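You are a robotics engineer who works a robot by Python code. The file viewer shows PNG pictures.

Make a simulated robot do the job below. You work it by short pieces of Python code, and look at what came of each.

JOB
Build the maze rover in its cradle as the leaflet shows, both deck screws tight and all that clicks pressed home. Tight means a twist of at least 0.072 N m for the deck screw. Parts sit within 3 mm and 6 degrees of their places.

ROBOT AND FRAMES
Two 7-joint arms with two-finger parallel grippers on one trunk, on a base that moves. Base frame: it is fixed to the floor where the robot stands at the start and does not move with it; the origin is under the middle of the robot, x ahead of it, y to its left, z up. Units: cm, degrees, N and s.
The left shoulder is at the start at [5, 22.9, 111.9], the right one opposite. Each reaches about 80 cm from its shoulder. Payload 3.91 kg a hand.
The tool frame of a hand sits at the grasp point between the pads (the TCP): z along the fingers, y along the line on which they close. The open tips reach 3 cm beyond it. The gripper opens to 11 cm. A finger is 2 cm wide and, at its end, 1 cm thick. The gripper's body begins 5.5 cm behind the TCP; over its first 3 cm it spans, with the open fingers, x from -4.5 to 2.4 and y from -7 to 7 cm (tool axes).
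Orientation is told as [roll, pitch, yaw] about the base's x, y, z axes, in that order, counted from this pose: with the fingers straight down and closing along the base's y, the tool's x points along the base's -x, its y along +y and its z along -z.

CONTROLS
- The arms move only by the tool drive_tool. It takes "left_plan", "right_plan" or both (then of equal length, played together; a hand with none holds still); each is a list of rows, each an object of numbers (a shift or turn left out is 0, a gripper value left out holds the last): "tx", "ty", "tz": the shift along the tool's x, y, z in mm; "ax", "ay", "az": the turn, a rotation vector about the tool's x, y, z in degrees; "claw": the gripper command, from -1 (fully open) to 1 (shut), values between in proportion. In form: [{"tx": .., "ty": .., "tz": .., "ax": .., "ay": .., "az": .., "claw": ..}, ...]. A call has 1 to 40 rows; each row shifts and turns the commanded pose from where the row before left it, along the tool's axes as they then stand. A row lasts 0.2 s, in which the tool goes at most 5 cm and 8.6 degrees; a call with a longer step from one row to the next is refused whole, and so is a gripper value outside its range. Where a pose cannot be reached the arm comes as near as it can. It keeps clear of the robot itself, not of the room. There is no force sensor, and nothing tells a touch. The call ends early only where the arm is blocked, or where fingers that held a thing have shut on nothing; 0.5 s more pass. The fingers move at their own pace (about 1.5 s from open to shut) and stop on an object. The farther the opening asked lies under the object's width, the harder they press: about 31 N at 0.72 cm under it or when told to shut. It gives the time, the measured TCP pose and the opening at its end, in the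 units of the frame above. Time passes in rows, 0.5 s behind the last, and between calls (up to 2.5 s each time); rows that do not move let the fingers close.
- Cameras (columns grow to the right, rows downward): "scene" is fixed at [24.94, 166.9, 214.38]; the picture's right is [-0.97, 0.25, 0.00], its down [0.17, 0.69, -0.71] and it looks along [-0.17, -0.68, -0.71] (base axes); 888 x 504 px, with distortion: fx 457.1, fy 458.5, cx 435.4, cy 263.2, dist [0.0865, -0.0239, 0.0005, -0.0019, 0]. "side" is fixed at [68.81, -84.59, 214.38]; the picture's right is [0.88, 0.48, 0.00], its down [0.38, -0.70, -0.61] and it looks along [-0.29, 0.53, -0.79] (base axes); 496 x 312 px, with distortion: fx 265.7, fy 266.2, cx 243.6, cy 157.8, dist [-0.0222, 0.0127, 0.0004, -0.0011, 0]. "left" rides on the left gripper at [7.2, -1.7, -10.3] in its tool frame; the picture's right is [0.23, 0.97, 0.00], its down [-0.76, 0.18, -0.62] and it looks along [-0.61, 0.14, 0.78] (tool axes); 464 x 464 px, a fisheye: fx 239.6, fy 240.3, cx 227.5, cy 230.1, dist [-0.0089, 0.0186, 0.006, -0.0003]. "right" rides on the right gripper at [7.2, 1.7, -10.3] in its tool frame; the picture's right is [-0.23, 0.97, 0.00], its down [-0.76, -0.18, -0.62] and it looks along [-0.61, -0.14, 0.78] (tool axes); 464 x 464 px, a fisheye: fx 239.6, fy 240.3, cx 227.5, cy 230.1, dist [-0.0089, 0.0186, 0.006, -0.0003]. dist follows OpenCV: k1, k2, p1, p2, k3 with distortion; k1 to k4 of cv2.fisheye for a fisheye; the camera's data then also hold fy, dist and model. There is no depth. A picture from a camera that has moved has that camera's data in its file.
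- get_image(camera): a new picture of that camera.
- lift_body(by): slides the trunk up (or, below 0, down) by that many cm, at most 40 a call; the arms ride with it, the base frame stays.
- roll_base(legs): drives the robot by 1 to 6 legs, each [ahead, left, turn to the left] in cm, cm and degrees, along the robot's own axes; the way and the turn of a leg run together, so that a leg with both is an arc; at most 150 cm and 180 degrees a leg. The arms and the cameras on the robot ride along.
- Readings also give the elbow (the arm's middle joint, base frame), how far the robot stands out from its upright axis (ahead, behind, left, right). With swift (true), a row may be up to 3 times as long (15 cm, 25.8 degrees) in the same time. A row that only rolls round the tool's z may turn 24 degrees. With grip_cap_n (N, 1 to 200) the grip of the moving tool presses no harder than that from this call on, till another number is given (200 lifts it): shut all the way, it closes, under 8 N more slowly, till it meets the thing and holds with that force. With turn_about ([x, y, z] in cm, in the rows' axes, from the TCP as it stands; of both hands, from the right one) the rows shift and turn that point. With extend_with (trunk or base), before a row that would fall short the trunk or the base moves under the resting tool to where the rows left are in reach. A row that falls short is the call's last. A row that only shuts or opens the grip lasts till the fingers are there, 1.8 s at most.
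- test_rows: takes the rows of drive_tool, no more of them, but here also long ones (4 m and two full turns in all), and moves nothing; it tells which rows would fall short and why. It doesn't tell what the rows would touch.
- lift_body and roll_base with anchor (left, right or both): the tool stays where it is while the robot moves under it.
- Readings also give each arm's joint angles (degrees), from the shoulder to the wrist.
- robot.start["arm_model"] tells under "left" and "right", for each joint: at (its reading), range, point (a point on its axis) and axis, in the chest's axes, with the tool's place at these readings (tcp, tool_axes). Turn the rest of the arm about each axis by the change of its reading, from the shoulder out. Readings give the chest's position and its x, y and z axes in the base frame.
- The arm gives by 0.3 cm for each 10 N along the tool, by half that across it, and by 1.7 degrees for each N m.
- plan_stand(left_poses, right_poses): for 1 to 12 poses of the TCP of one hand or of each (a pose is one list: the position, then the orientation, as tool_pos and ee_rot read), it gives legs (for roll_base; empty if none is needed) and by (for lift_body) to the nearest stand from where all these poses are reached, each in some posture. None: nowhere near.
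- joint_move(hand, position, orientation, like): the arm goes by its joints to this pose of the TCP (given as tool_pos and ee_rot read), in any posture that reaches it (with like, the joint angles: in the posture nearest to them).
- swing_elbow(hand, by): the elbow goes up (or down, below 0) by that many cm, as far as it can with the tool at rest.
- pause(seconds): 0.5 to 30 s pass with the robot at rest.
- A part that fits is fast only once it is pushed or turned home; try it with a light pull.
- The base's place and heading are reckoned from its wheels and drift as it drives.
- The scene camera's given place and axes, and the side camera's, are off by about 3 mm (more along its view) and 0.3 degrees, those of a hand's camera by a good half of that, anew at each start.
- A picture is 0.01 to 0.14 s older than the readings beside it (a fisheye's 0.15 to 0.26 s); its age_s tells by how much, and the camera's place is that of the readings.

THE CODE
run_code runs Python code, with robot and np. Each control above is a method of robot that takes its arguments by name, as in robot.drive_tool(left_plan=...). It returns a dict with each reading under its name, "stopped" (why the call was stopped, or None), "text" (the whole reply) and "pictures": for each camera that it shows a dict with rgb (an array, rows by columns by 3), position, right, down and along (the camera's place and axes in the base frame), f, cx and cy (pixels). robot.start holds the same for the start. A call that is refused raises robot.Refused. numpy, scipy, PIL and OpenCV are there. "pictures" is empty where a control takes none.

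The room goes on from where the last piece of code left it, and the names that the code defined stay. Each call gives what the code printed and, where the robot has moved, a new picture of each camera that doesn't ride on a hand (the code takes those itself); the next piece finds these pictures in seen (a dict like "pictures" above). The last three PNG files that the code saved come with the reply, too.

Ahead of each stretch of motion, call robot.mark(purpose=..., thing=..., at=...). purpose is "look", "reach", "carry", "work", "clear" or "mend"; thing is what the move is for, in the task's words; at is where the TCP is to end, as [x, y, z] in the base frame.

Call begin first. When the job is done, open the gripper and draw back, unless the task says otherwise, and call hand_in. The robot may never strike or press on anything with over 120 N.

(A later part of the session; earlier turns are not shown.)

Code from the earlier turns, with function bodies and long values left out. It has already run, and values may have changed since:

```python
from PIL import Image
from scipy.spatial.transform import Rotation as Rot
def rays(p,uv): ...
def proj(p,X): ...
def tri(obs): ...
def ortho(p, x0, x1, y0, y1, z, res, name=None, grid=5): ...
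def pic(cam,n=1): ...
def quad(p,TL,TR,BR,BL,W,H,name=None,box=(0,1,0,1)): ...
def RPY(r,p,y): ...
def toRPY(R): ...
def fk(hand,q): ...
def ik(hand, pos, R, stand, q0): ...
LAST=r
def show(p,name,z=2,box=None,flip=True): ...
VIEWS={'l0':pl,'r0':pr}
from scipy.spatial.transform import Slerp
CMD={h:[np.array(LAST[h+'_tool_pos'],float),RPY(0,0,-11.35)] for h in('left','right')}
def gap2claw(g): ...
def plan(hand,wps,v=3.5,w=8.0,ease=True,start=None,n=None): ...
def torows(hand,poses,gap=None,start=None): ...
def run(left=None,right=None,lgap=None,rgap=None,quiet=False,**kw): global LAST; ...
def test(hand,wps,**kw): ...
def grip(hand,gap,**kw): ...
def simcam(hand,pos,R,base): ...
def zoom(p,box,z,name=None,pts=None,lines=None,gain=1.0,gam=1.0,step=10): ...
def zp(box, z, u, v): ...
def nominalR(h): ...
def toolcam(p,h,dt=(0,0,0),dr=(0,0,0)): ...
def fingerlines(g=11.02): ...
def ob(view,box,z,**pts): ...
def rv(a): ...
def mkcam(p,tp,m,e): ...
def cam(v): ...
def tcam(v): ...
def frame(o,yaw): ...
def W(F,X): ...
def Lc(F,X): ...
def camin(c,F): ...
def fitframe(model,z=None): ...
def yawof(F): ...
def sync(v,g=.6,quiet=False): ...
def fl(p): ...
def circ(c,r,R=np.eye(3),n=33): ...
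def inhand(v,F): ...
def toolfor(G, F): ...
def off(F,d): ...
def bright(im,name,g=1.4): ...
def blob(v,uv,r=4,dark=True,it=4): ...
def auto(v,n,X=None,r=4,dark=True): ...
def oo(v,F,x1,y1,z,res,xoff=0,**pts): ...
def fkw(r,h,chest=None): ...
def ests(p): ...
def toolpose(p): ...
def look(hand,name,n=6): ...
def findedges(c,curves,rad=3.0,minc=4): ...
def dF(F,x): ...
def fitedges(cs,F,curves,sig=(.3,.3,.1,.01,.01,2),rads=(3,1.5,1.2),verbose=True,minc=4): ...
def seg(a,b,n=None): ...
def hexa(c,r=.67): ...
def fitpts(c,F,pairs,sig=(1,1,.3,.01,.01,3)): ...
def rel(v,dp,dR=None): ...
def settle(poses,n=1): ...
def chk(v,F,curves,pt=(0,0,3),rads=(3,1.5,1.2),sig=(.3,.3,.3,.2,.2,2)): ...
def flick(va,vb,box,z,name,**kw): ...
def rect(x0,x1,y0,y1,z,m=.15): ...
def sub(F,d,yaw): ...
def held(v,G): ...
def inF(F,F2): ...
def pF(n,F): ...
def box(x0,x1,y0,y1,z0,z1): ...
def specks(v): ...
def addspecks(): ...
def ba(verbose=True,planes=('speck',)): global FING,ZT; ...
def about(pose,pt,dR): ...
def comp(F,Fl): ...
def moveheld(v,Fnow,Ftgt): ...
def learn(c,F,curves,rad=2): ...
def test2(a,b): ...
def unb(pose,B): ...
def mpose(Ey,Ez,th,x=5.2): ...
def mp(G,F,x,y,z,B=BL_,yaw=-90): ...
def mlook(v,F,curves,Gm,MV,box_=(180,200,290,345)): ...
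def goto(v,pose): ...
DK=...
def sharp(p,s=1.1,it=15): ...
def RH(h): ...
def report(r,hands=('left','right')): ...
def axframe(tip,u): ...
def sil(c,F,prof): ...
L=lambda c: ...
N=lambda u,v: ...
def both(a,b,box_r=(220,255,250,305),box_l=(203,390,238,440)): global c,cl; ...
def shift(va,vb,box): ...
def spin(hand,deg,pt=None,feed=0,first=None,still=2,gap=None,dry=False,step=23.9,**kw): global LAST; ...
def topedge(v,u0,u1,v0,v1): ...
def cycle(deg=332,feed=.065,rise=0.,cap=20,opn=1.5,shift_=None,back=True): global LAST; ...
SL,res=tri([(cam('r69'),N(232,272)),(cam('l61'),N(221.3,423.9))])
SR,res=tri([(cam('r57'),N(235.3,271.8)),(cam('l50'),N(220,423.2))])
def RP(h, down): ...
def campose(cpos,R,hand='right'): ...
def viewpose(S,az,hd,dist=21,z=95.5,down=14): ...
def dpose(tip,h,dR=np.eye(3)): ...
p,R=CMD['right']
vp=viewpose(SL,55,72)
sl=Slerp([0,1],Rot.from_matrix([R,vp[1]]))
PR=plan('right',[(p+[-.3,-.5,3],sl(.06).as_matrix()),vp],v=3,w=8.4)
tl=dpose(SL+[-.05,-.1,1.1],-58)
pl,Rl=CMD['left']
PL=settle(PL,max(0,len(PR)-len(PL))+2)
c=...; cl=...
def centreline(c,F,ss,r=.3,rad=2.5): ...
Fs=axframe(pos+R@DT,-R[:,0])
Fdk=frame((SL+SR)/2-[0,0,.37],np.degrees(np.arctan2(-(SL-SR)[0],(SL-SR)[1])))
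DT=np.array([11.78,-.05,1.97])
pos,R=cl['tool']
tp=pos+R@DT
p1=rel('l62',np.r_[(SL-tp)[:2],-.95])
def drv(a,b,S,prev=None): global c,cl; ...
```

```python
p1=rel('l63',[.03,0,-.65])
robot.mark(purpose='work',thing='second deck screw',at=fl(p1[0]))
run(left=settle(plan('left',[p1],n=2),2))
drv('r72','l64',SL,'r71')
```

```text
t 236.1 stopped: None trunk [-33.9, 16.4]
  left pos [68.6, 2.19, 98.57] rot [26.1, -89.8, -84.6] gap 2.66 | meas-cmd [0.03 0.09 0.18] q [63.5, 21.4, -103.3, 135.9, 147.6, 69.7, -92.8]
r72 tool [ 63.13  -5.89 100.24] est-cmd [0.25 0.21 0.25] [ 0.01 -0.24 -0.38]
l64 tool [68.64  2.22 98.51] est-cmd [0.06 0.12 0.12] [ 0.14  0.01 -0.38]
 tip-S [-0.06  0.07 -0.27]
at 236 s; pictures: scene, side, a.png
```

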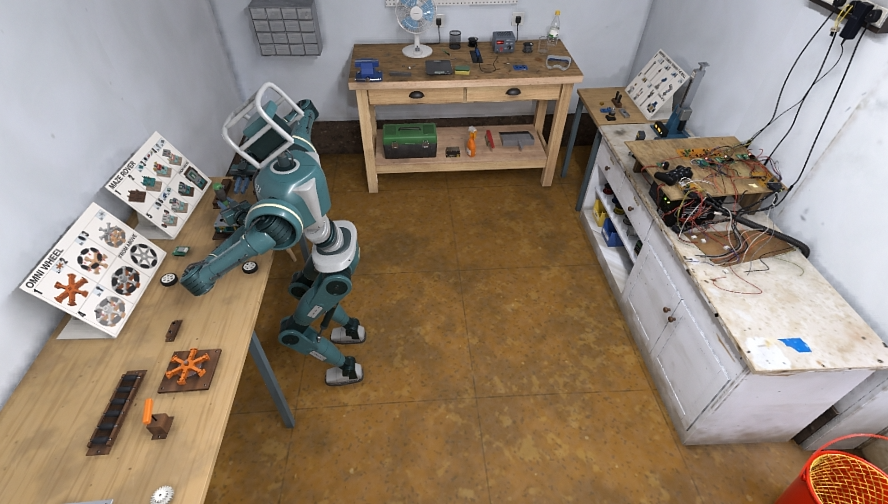

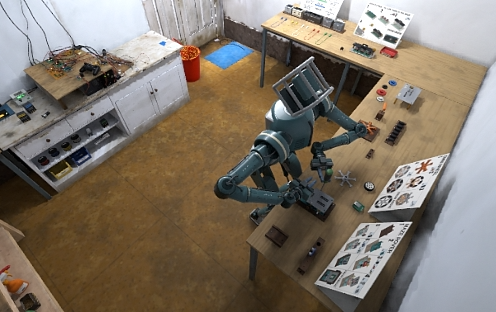

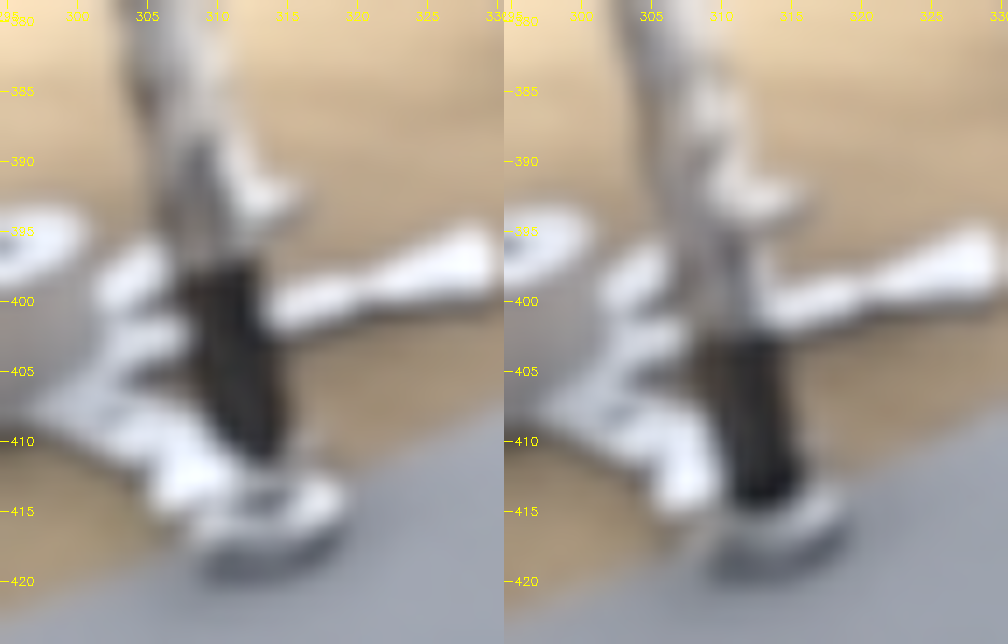

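```python
def arc(deg,n=None,dz=0):
    p,R=CMD['left']; pt=p+R@DT; n=n or int(np.ceil(abs(deg)/8.3))
    return [(lambda q:(q[0]+[0,0,dz*(i+1)/n],q[1]))(about((p,R),pt,rv([0,0,deg*(i+1)/n]))) for i in range(n)]
print(test2(arc(-100),[tuple(CMD['right'])]))
robot.mark(purpose='work',thing='second deck screw',at=fl(arc(-100)[-1][0]))
run(left=settle(arc(-33),1),grip_cap_n=18)
drv('r73','l65',SL,'r72')
Image.fromarray(np.hstack([zoom(VIEWS[v],(165,425,205,464),12,gam=.6,gain=1.5,step=5) for v in('l64','l65')])).save('b.png')
```

```text
every row is in reach
True
t 237.6 stopped: None trunk [-33.9, 16.4]
  left pos [69.64, 2.36, 98.47] rot [-161.0, -89.8, 70.3] gap 2.66 | meas-cmd [-0.02 -0.01  0.08] q [66.6, 36.9, -95.4, 126.6, 134.4, 12.9, -70.6]
r73 tool [ 63.12  -5.87 100.25] est-cmd [0.24 0.22 0.26] [ 0.01 -0.24 -0.35]
l65 tool [69.71  2.39 98.41] est-cmd [0.05 0.02 0.01] [-0.16  0.06  0.3 ]
 tip-S [-0.06 -0.08 -0.36]
at 238 s; pictures: scene, side, a.png, b.png
```

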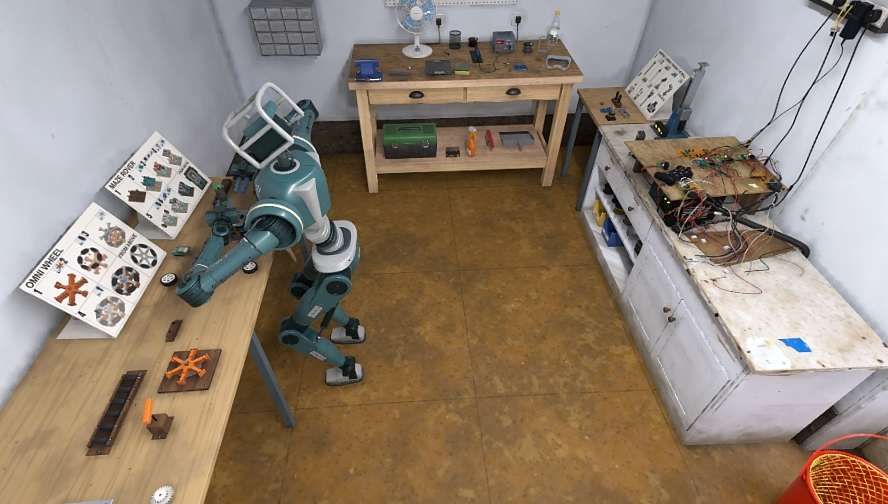

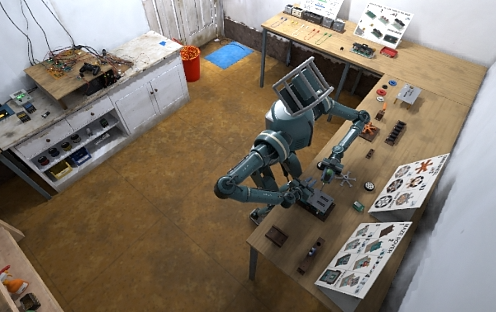

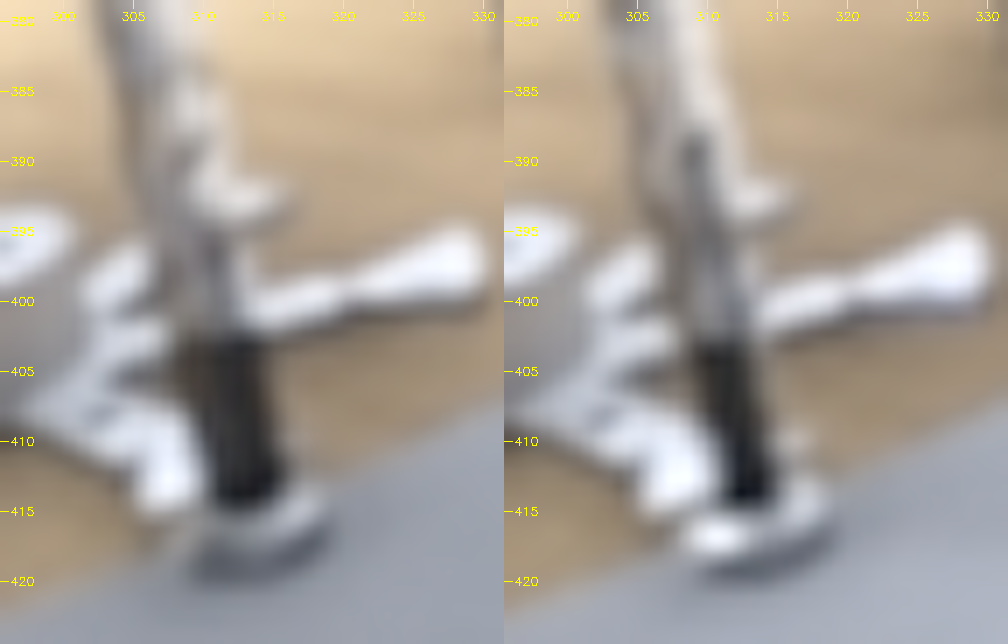

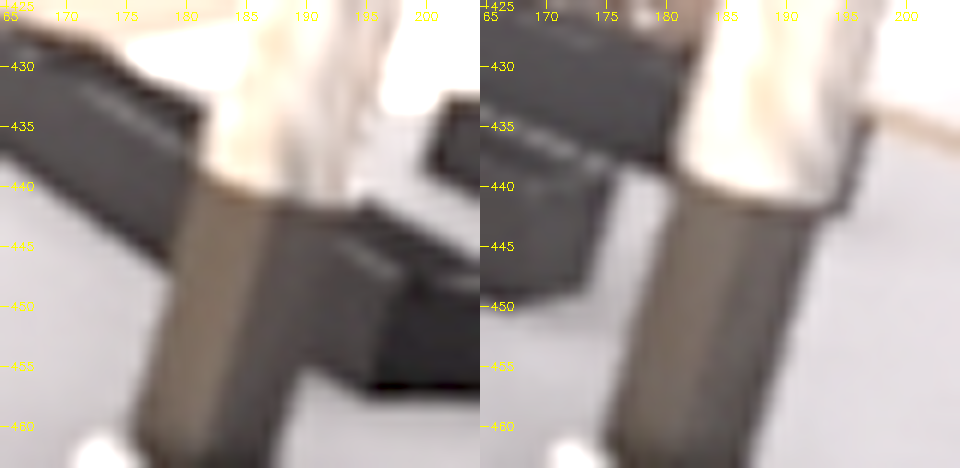

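```python
run(left=settle(arc(-33,dz=-.05),1))
drv('r74','l66',SL,'r73')
run(left=settle(arc(-33),1))
drv('r75','l67',SL,'r74')
u=463-proj(c,SL)
Image.fromarray(np.hstack([zoom(VIEWS[v],(u[0]-12,u[1]-22,u[0]+12,u[1]+9),13,gam=.7,gain=1.1,step=5) for v in('r72','r73','r74','r75')])).save('a.png')
Image.fromarray(np.hstack([zoom(VIEWS[v],(172,432,198,464),12,gam=.6,gain=1.5,step=5) for v in('l64','l65','l66','l67')])).save('b.png')
BX3=dict(star=(285,392,303,410),socket=(300,427,332,457),header=(342,385,395,420),scr=(378,440,402,463))
for v in('r72','r73','r74','r75'): print({nm:shift('r71',v,b).tolist() for nm,b in BX3.items()})
```

```text
t 238.7 stopped: None trunk [-33.9, 16.4]
  left pos [70.87, 2.06, 98.33] rot [-65.8, -89.8, -57.7] gap 2.67 | meas-cmd [ 0.15  0.05 -0.01] q [53.0, 27.5, -69.2, 102.2, 140.9, -46.4, -78.8]
r74 tool [ 63.16  -5.9  100.26] est-cmd [0.27 0.19 0.27] [-0.03 -0.21 -0.35]
l66 tool [70.84  2.09 98.31] est-cmd [ 0.12  0.08 -0.03] [0.16 0.13 0.42]
 tip-S [-0.    0.04 -0.46]
t 240.2 stopped: None trunk [-33.9, 16.4]
  left pos [71.38, 1.22, 98.26] rot [-50.0, -89.6, -107.0] gap 2.57 | meas-cmd [-0.03  0.09 -0.08] q [59.1, 6.6, -66.1, 69.3, 144.2, -91.4, -84.3]
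r75 tool [ 63.16  -5.91 100.22] est-cmd [0.27 0.19 0.22] [-0.05 -0.18 -0.34]
l67 tool [71.43  1.25 98.27] est-cmd [ 0.02  0.13 -0.07] [ 0.35 -0.13 -0.04]
 tip-S [-0.06  0.13 -0.51]
{'star': [0.06, 0.05], 'socket': [0.11, -0.03], 'header': [0.03, 0.01], 'scr': [0.1, -0.07]}
{'star': [-0.07, 0.1], 'socket': [-0.0, 0.09], 'header': [0.39, -0.27], 'scr': [-0.38, 0.0]}
{'star': [-0.03, -0.03], 'socket': [0.03, 0.03], 'header': [0.14, 0.23], 'scr': [-0.1, 0.0]}
{'star': [0.04, -0.0], 'socket': [0.2, -0.05], 'header': [0.1, 0.12], 'scr': [0.1, 0.64]}
at 240 s; pictures: scene, side, a.png, b.png
```

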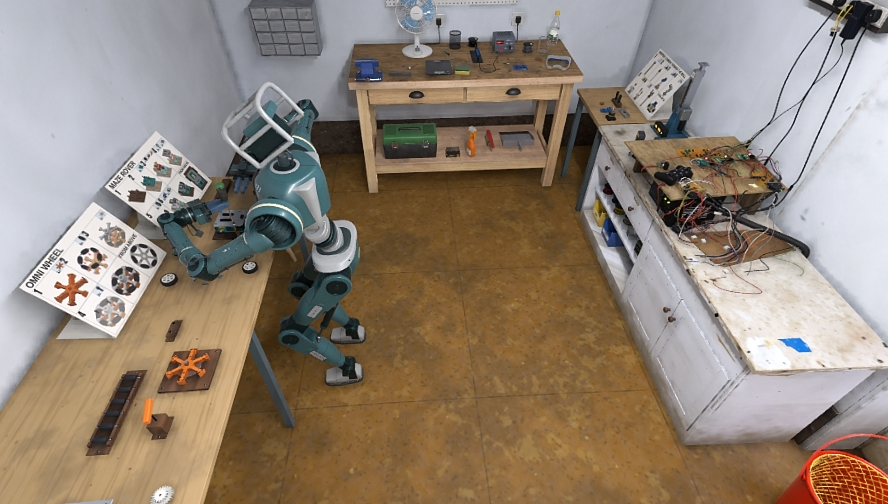

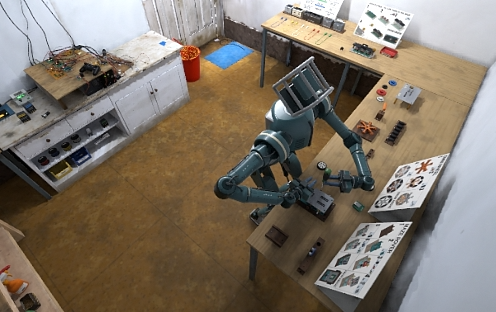

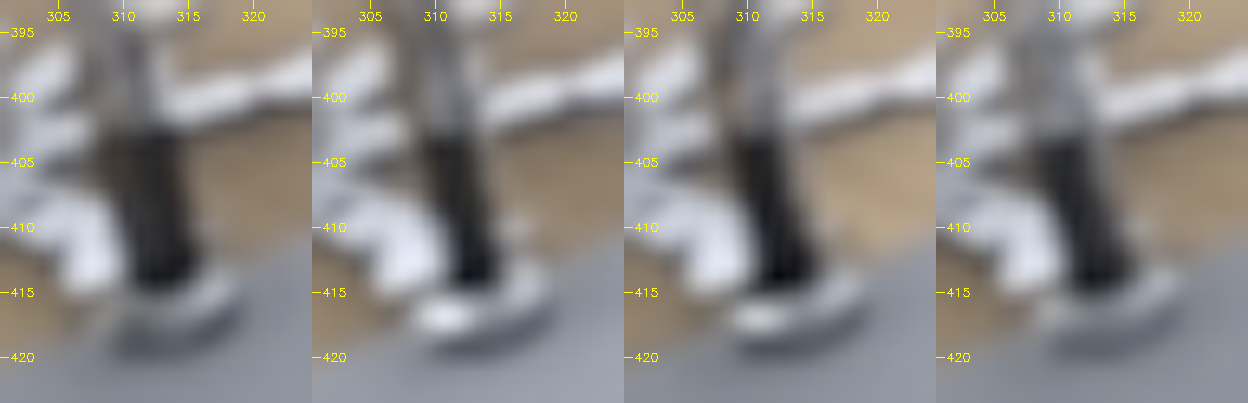

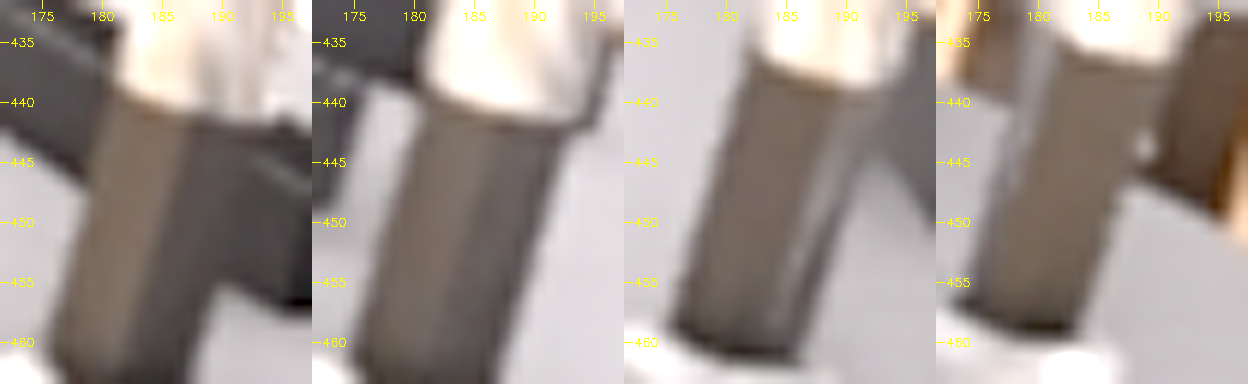

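```python
pos,R=cl['tool']; DT=R.T@(SL-[0,0,.27]-pos); print(DT)
Fs=axframe(SL-[0,0,.27],[0,0,1])
for cc in(c,cl):
    for s_,uv,w in centreline(cc,Fs,[1,2.2,3,4,5,6,7,8,9,10],rad=4): print(s_,(463-uv).round(1),(proj(cc,W(Fs,[0,0,s_]))-uv).round(2),round(w,1))
    print()
Image.fromarray(np.hstack([zoom(VIEWS[v],(240,190,380,430),4,gam=.7,gain=1.1) for v in('r72','r75')])).save('a.png')
Image.fromarray(np.hstack([zoom(VIEWS[v],(150,190,300,464),3.6,gam=.7,gain=1.2) for v in('l64','l67')])).save('b.png')
```

```text
[11.53794491  0.09408799  1.96428611]
1 [310.8 407.8] [-0.44  0.09] 5.3
3 [305.2 387.4] [-1.18  0.27] 4.6
4 [302.7 376.8] [-1.03  0.24] 5.2
5 [299.9 366.1] [-1.21  0.29] 5.2
7 [294.8 344.1] [-0.7   0.17] 7.2
8 [291.9 333.1] [-0.8  0.2] 6.7
9 [288.  322.2] [-1.71  0.45] 7.3

4 [198.9 390.6] [0.29 0.06] 9.9
5 [203.5 371.8] [-0.62 -0.2 ] 9.9
6 [208.8 353.4] [-0.74 -0.22] 9.0
10 [229.5 286. ] [0.43 0.15] 7.6
at 240 s; pictures: a.png, b.png
```

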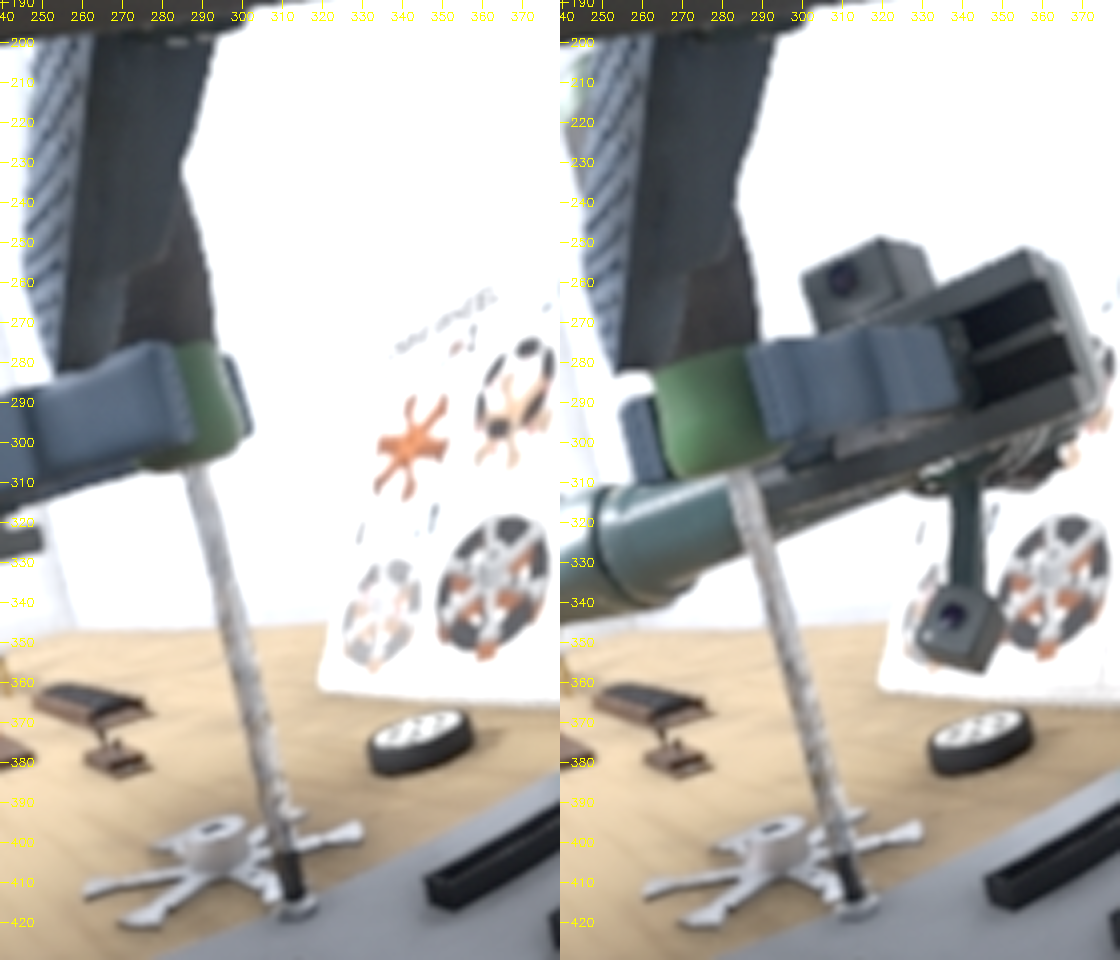

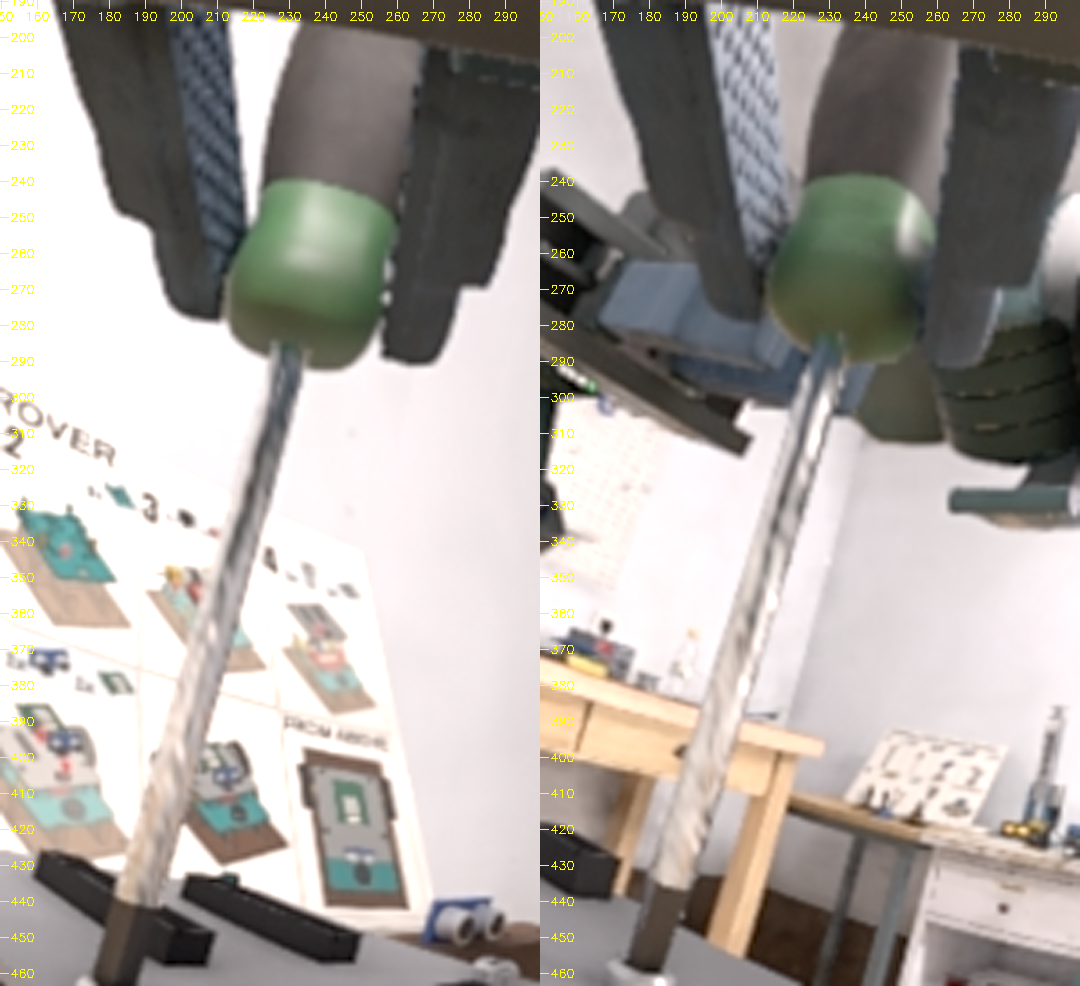

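```python
DT=np.array([11.54,0.03,1.97])
pl,Rl=CMD['left']; a1=arc(-1,1,.15)[0]
tl=dpose(SR+[-.08,-.05,.62],-62)
PL=[a1,(a1[0]+[0,0,.5],a1[1])]
PL+=plan('left',[dpose(SL+[-.1,-.3,1.2],-152),dpose(SR+[.2,1,1.2],-72),tl],v=2.5,w=8.4,start=PL[-1])
PL=settle(PL,2)
vp=viewpose(SR,55,75); PR=plan('right',[vp],v=2)
print(len(PL),len(PR))
if test2(PL,PR):
    robot.mark(purpose='carry',thing='screwdriver',at=fl(tl[0]-[0,0,.9]))
    run(left=PL,right=PR,grip_cap_n=200)
    drv('r76','l68',SR); print(463-proj(c,SR))
    zoom(c,(100,150,464,464),2.8,'b.png',gam=.8,gain=1.1)
```

```text
17 7
every row is in reach
t 244.2 stopped: None trunk [-33.9, 16.4]
  left pos [66.59, -6.93, 99.03] rot [-22.7, -89.8, -39.2] gap 2.54 | meas-cmd [-0.1   0.02 -0.11] q [80.7, 0.1, -111.1, 121.9, 157.5, 75.5, -77.0]
  right pos [60.45, -14.58, 100.52] rot [-1.1, -75.8, 75.6] gap 1.56 | meas-cmd [0.1  0.35 0.53] q [45.4, 107.7, -68.8, 124.9, -5.5, 62.3, 68.6]
r76 tool [ 60.53 -14.65 100.4 ] est-cmd [0.17 0.28 0.41] [-0.2  -0.23 -0.44]
l68 tool [66.65 -6.86 98.99] est-cmd [-0.04  0.08 -0.15] [0.13 0.19 0.12]
 tip-S [-0.15  0.06  0.46]
[326.88412888 413.19446743]
at 244 s; pictures: scene, side, a.png, b.png
```

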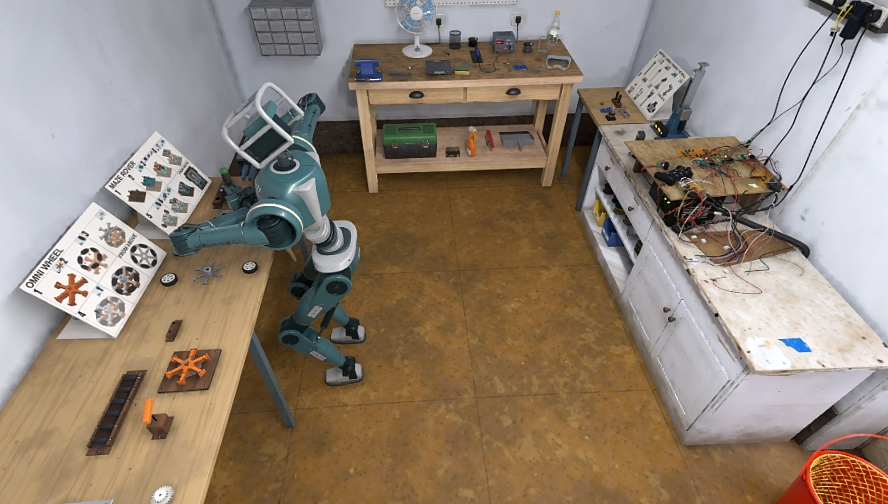

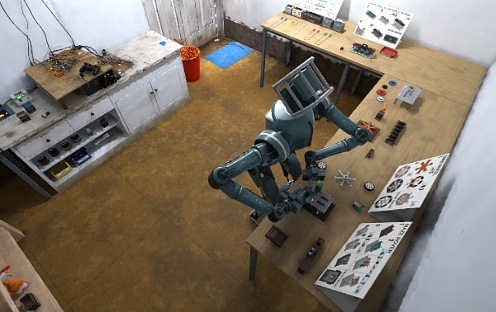

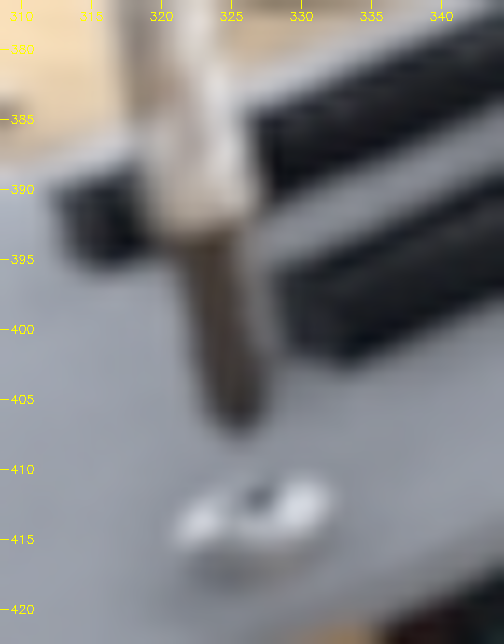

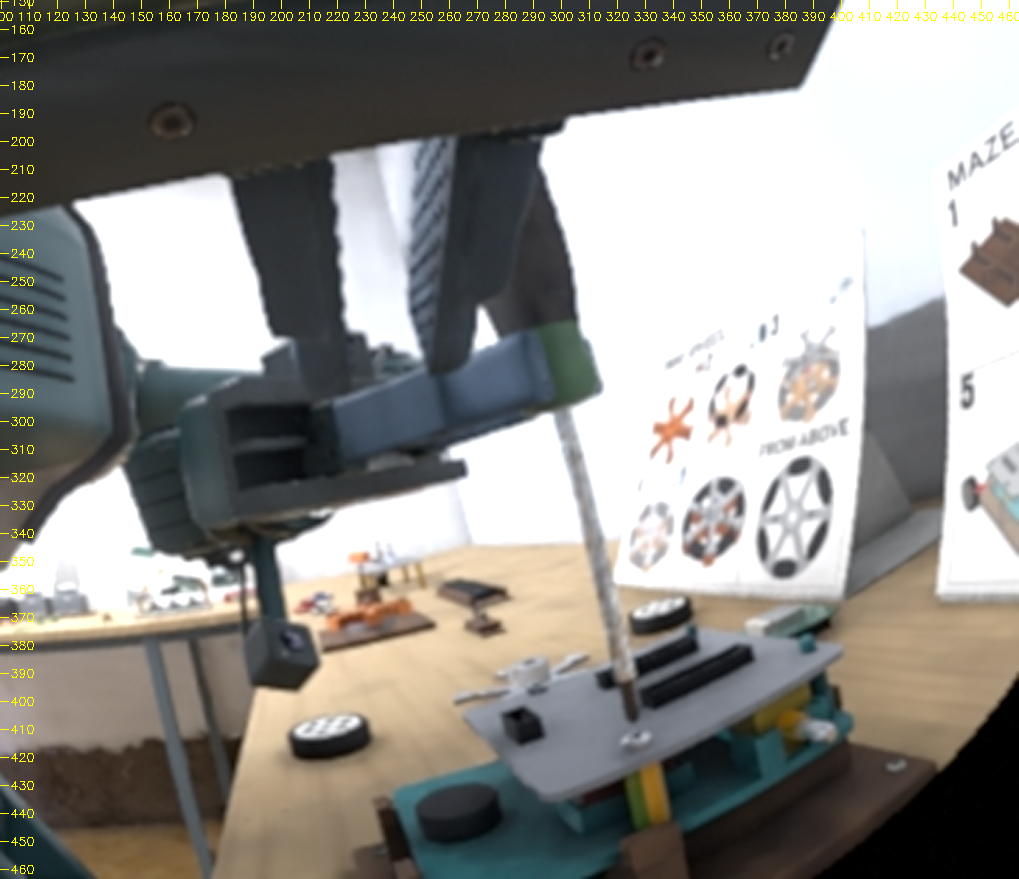

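```python
def handle_in_tool(vr,vl,uvs):
    c_=cam(vr); pos,R=cam(vl)['tool']; out=[]
    for uv in uvs:
        o=R.T@(c_['position']-pos); d=R.T@rays(c_,N(*uv))[0]; out.append((o-d*o[1]/d[1]).round(2))
    return out
ims=[]
for vr,vl in(('r70','l62'),('r76','l68')):
    c_=cam(vr); T=cam(vl)['tool']; u=463-proj(c_,W(T,[0,0,2])); g=VIEWS[vl]['gap']/2
    L={0:[W(T,[[-.93,s_*g,0],[-.93,s_*g,3],[.93,s_*g,3],[.93,s_*g,0]]) for s_ in(1,-1)],1:[W(T,[[-5,0,z],[5,0,z]]) for z in(2,3)]}
    ims.append(zoom(c_,(u[0]-35,u[1]-50,u[0]+35,u[1]+50),8,lines=L,gam=.7,gain=1.1,step=5))
    Fs=axframe(W(T,DT),-T[1][:,0]+T[1][:,2]*(.02 if vr=='r70' else .05))
    cs=centreline(c_,Fs,[1,2.2,3,4,5,6,7,8,9,10],rad=3); print([(s_,x.tolist()) for (s_,_,_),x in zip(cs,handle_in_tool(vr,vl,[463-uv for _,uv,_ in cs]))])
Image.fromarray(np.hstack(ims)).save('a.png')
Image.fromarray(np.hstack([zoom(VIEWS[v],(190,215,285,310),4.5,gam=.7,gain=1.2) for v in('l64','l67','l68')])).save('b.png')
```

```text
[(1, [10.53, 0.0, 2.03]), (2.2, [9.34, 0.0, 1.95]), (3, [8.53, -0.0, 2.0]), (4, [7.53, 0.0, 2.09]), (5, [6.54, 0.0, 2.09]), (6, [5.54, -0.0, 2.12]), (7, [4.54, 0.0, 2.18]), (8, [3.54, 0.0, 2.16]), (9, [2.54, 0.0, 2.17]), (10, [1.55, 0.0, 2.18])]
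[(2.2, [9.33, 0.0, 2.22]), (4, [7.54, 0.0, 2.16]), (5, [6.54, 0.0, 2.32]), (6, [5.54, 0.0, 2.29]), (7, [4.55, 0.0, 2.34]), (8, [3.55, 0.0, 2.37]), (9, [2.55, 0.0, 2.36]), (10, [1.54, 0.0, 2.37])]
at 244 s; pictures: a.png, b.png
```

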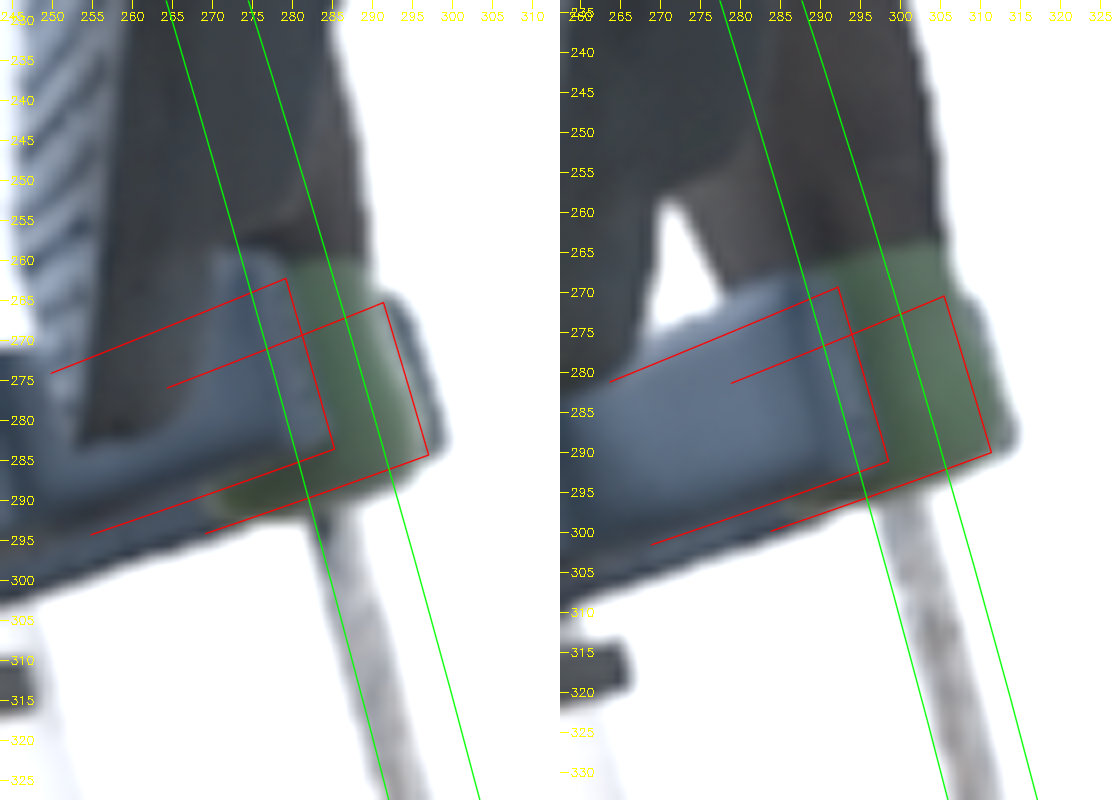

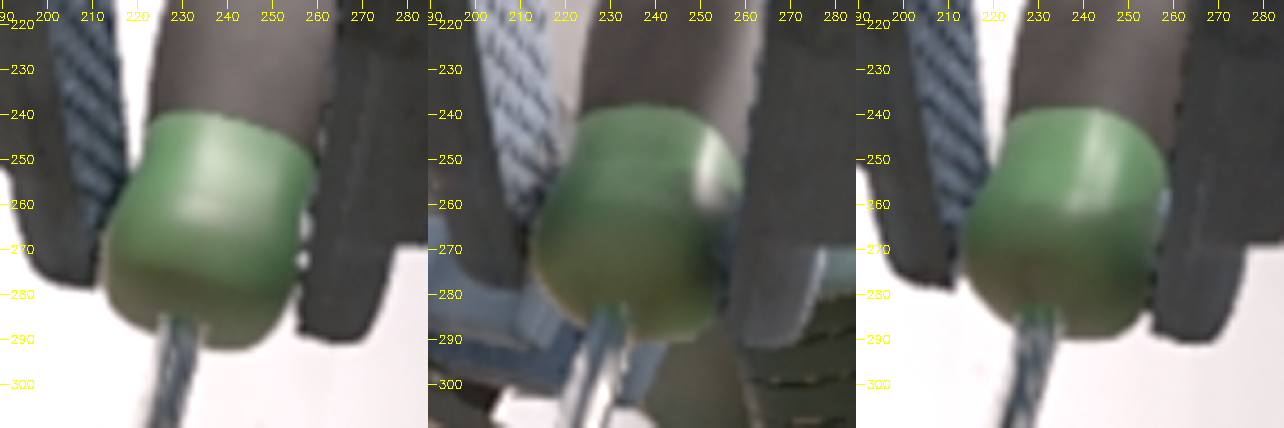

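```python
DT=np.array([11.54,0.03,2.13])
p1=rel('l68',[.04,.04,-.95])
robot.mark(purpose='work',thing='first deck screw',at=fl(p1[0]))
run(left=settle(plan('left',[p1],n=3),2))
drv('r77','l69',SR,'r76')
```

```text
t 245.3 stopped: None trunk [-33.9, 16.4]
  left pos [66.55, -6.85, 98.4] rot [171.3, -89.6, 126.8] gap 2.54 | meas-cmd [-0.18  0.06  0.21] q [79.8, 0.1, -112.2, 121.1, 155.5, 75.4, -76.4]
r77 tool [ 60.52 -14.66 100.39] est-cmd [0.17 0.27 0.39] [-0.15 -0.27 -0.47]
l69 tool [66.69 -6.85 98.31] est-cmd [-0.04  0.05  0.12] [-0.29 -0.24  0.09]
 tip-S [ 0.05 -0.15 -0.2 ]
at 245 s; pictures: scene, side, a.png
```

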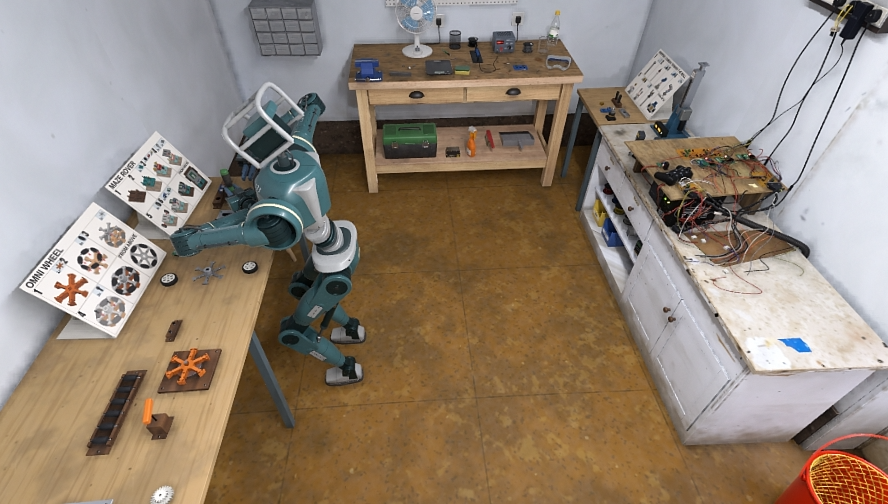

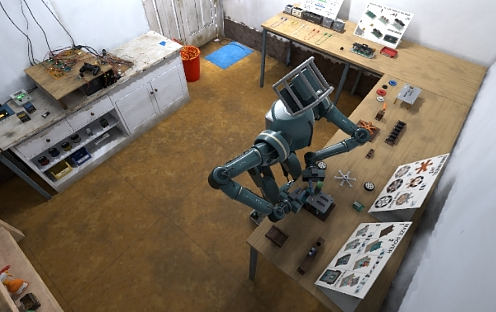

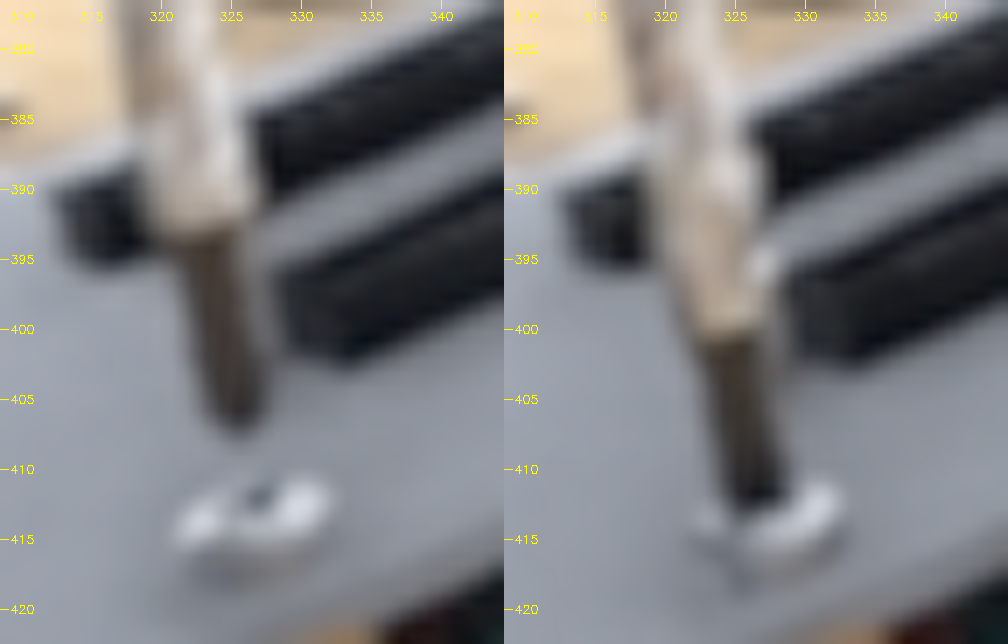

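```python
robot.mark(purpose='work',thing='first deck screw',at=fl(arc(-50)[-1][0]))
run(left=settle(arc(-33),1),grip_cap_n=18)
drv('r78','l70',SR,'r77')
Image.fromarray(np.hstack([zoom(VIEWS[v],(168,428,200,464),12,gam=.6,gain=1.5,step=5) for v in('l68','l69','l70')])).save('b.png')
Image.fromarray(np.hstack([zoom(VIEWS[v],(190,215,285,310),4.5,gam=.7,gain=1.2) for v in('l68','l69','l70')])).save('c.png')
```

```text
t 246.5 stopped: None trunk [-33.9, 16.4]
  left pos [67.84, -6.69, 98.19] rot [-139.7, -89.5, 44.3] gap 2.54 | meas-cmd [-0.07 -0.04 -0.  ] q [79.4, 16.5, -106.7, 113.3, 123.0, 21.5, -48.3]
r78 tool [ 60.48 -14.64 100.38] est-cmd [0.13 0.29 0.39] [-0.11 -0.31 -0.51]
l70 tool [67.89 -6.69 98.21] est-cmd [-0.02 -0.04  0.01] [-0.38  0.35 -0.34]
 tip-S [-0.07 -0.27 -0.3 ]
at 247 s; pictures: scene, side, a.png, b.png, c.png
```

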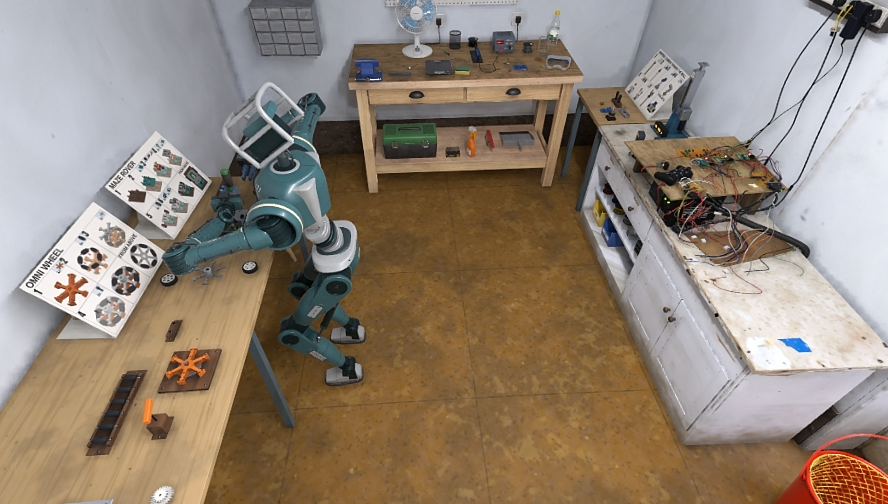

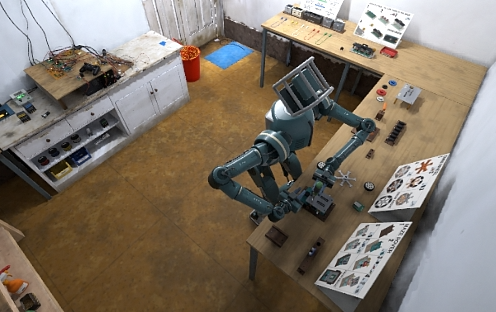

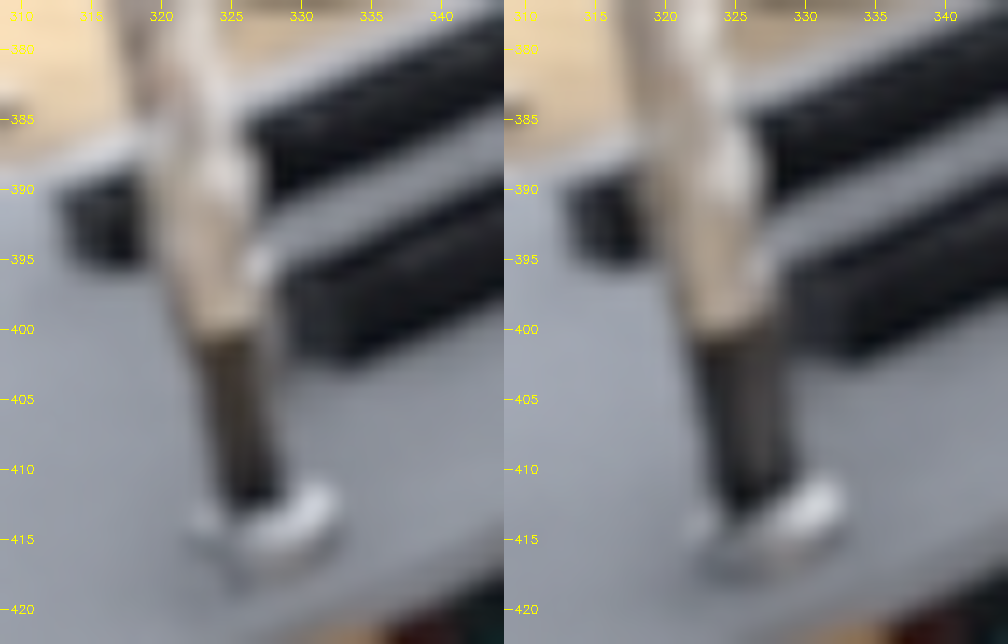

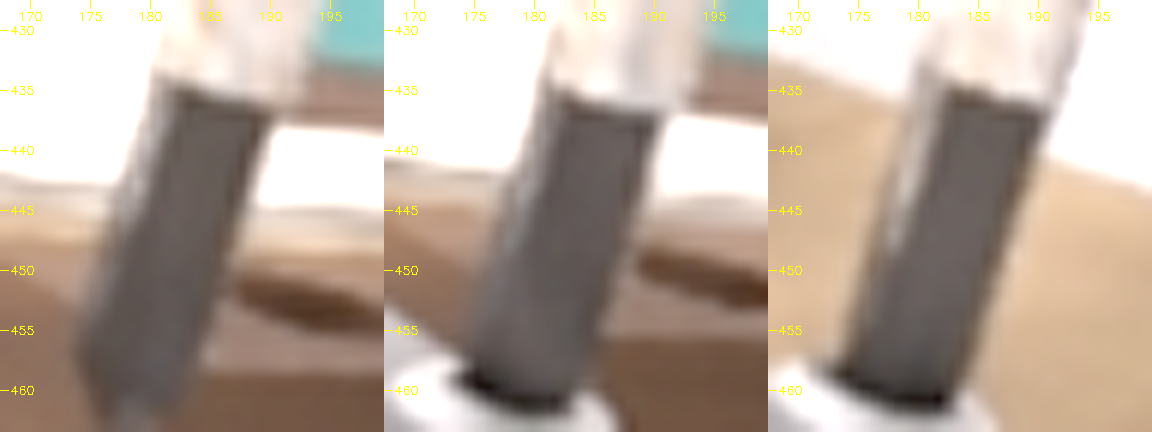

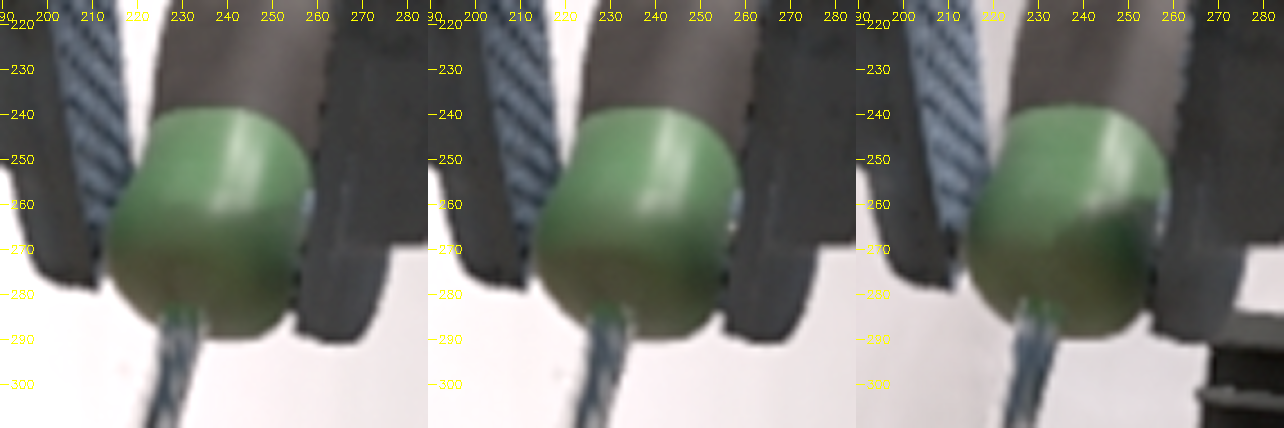

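```python
run(left=settle(arc(-24.5,dz=-.05),1))
drv('r79','l71',SR,'r78')
Image.fromarray(np.hstack([zoom(VIEWS[v],(168,428,200,464),12,gam=.6,gain=1.5,step=5) for v in('l69','l70','l71')])).save('b.png')
Image.fromarray(np.hstack([zoom(VIEWS[v],(190,215,285,310),4.5,gam=.7,gain=1.2) for v in('l69','l70','l71')])).save('c.png')
```

```text
t 247.8 stopped: None trunk [-33.9, 16.4]
  left pos [68.83, -6.71, 98.17] rot [-147.2, -89.9, 27.7] gap 2.53 | meas-cmd [0.05 0.2  0.03] q [47.9, 11.3, -65.4, 95.4, 121.8, -41.0, -67.6]
r79 tool [ 60.47 -14.64 100.35] est-cmd [0.12 0.29 0.36] [-0.14 -0.32 -0.5 ]
l71 tool [68.87 -6.73 98.13] est-cmd [ 0.09  0.18 -0.01] [-0.1   0.13 -0.05]
 tip-S [ 0.1   0.01 -0.39]
at 248 s; pictures: scene, side, a.png, b.png, c.png
```

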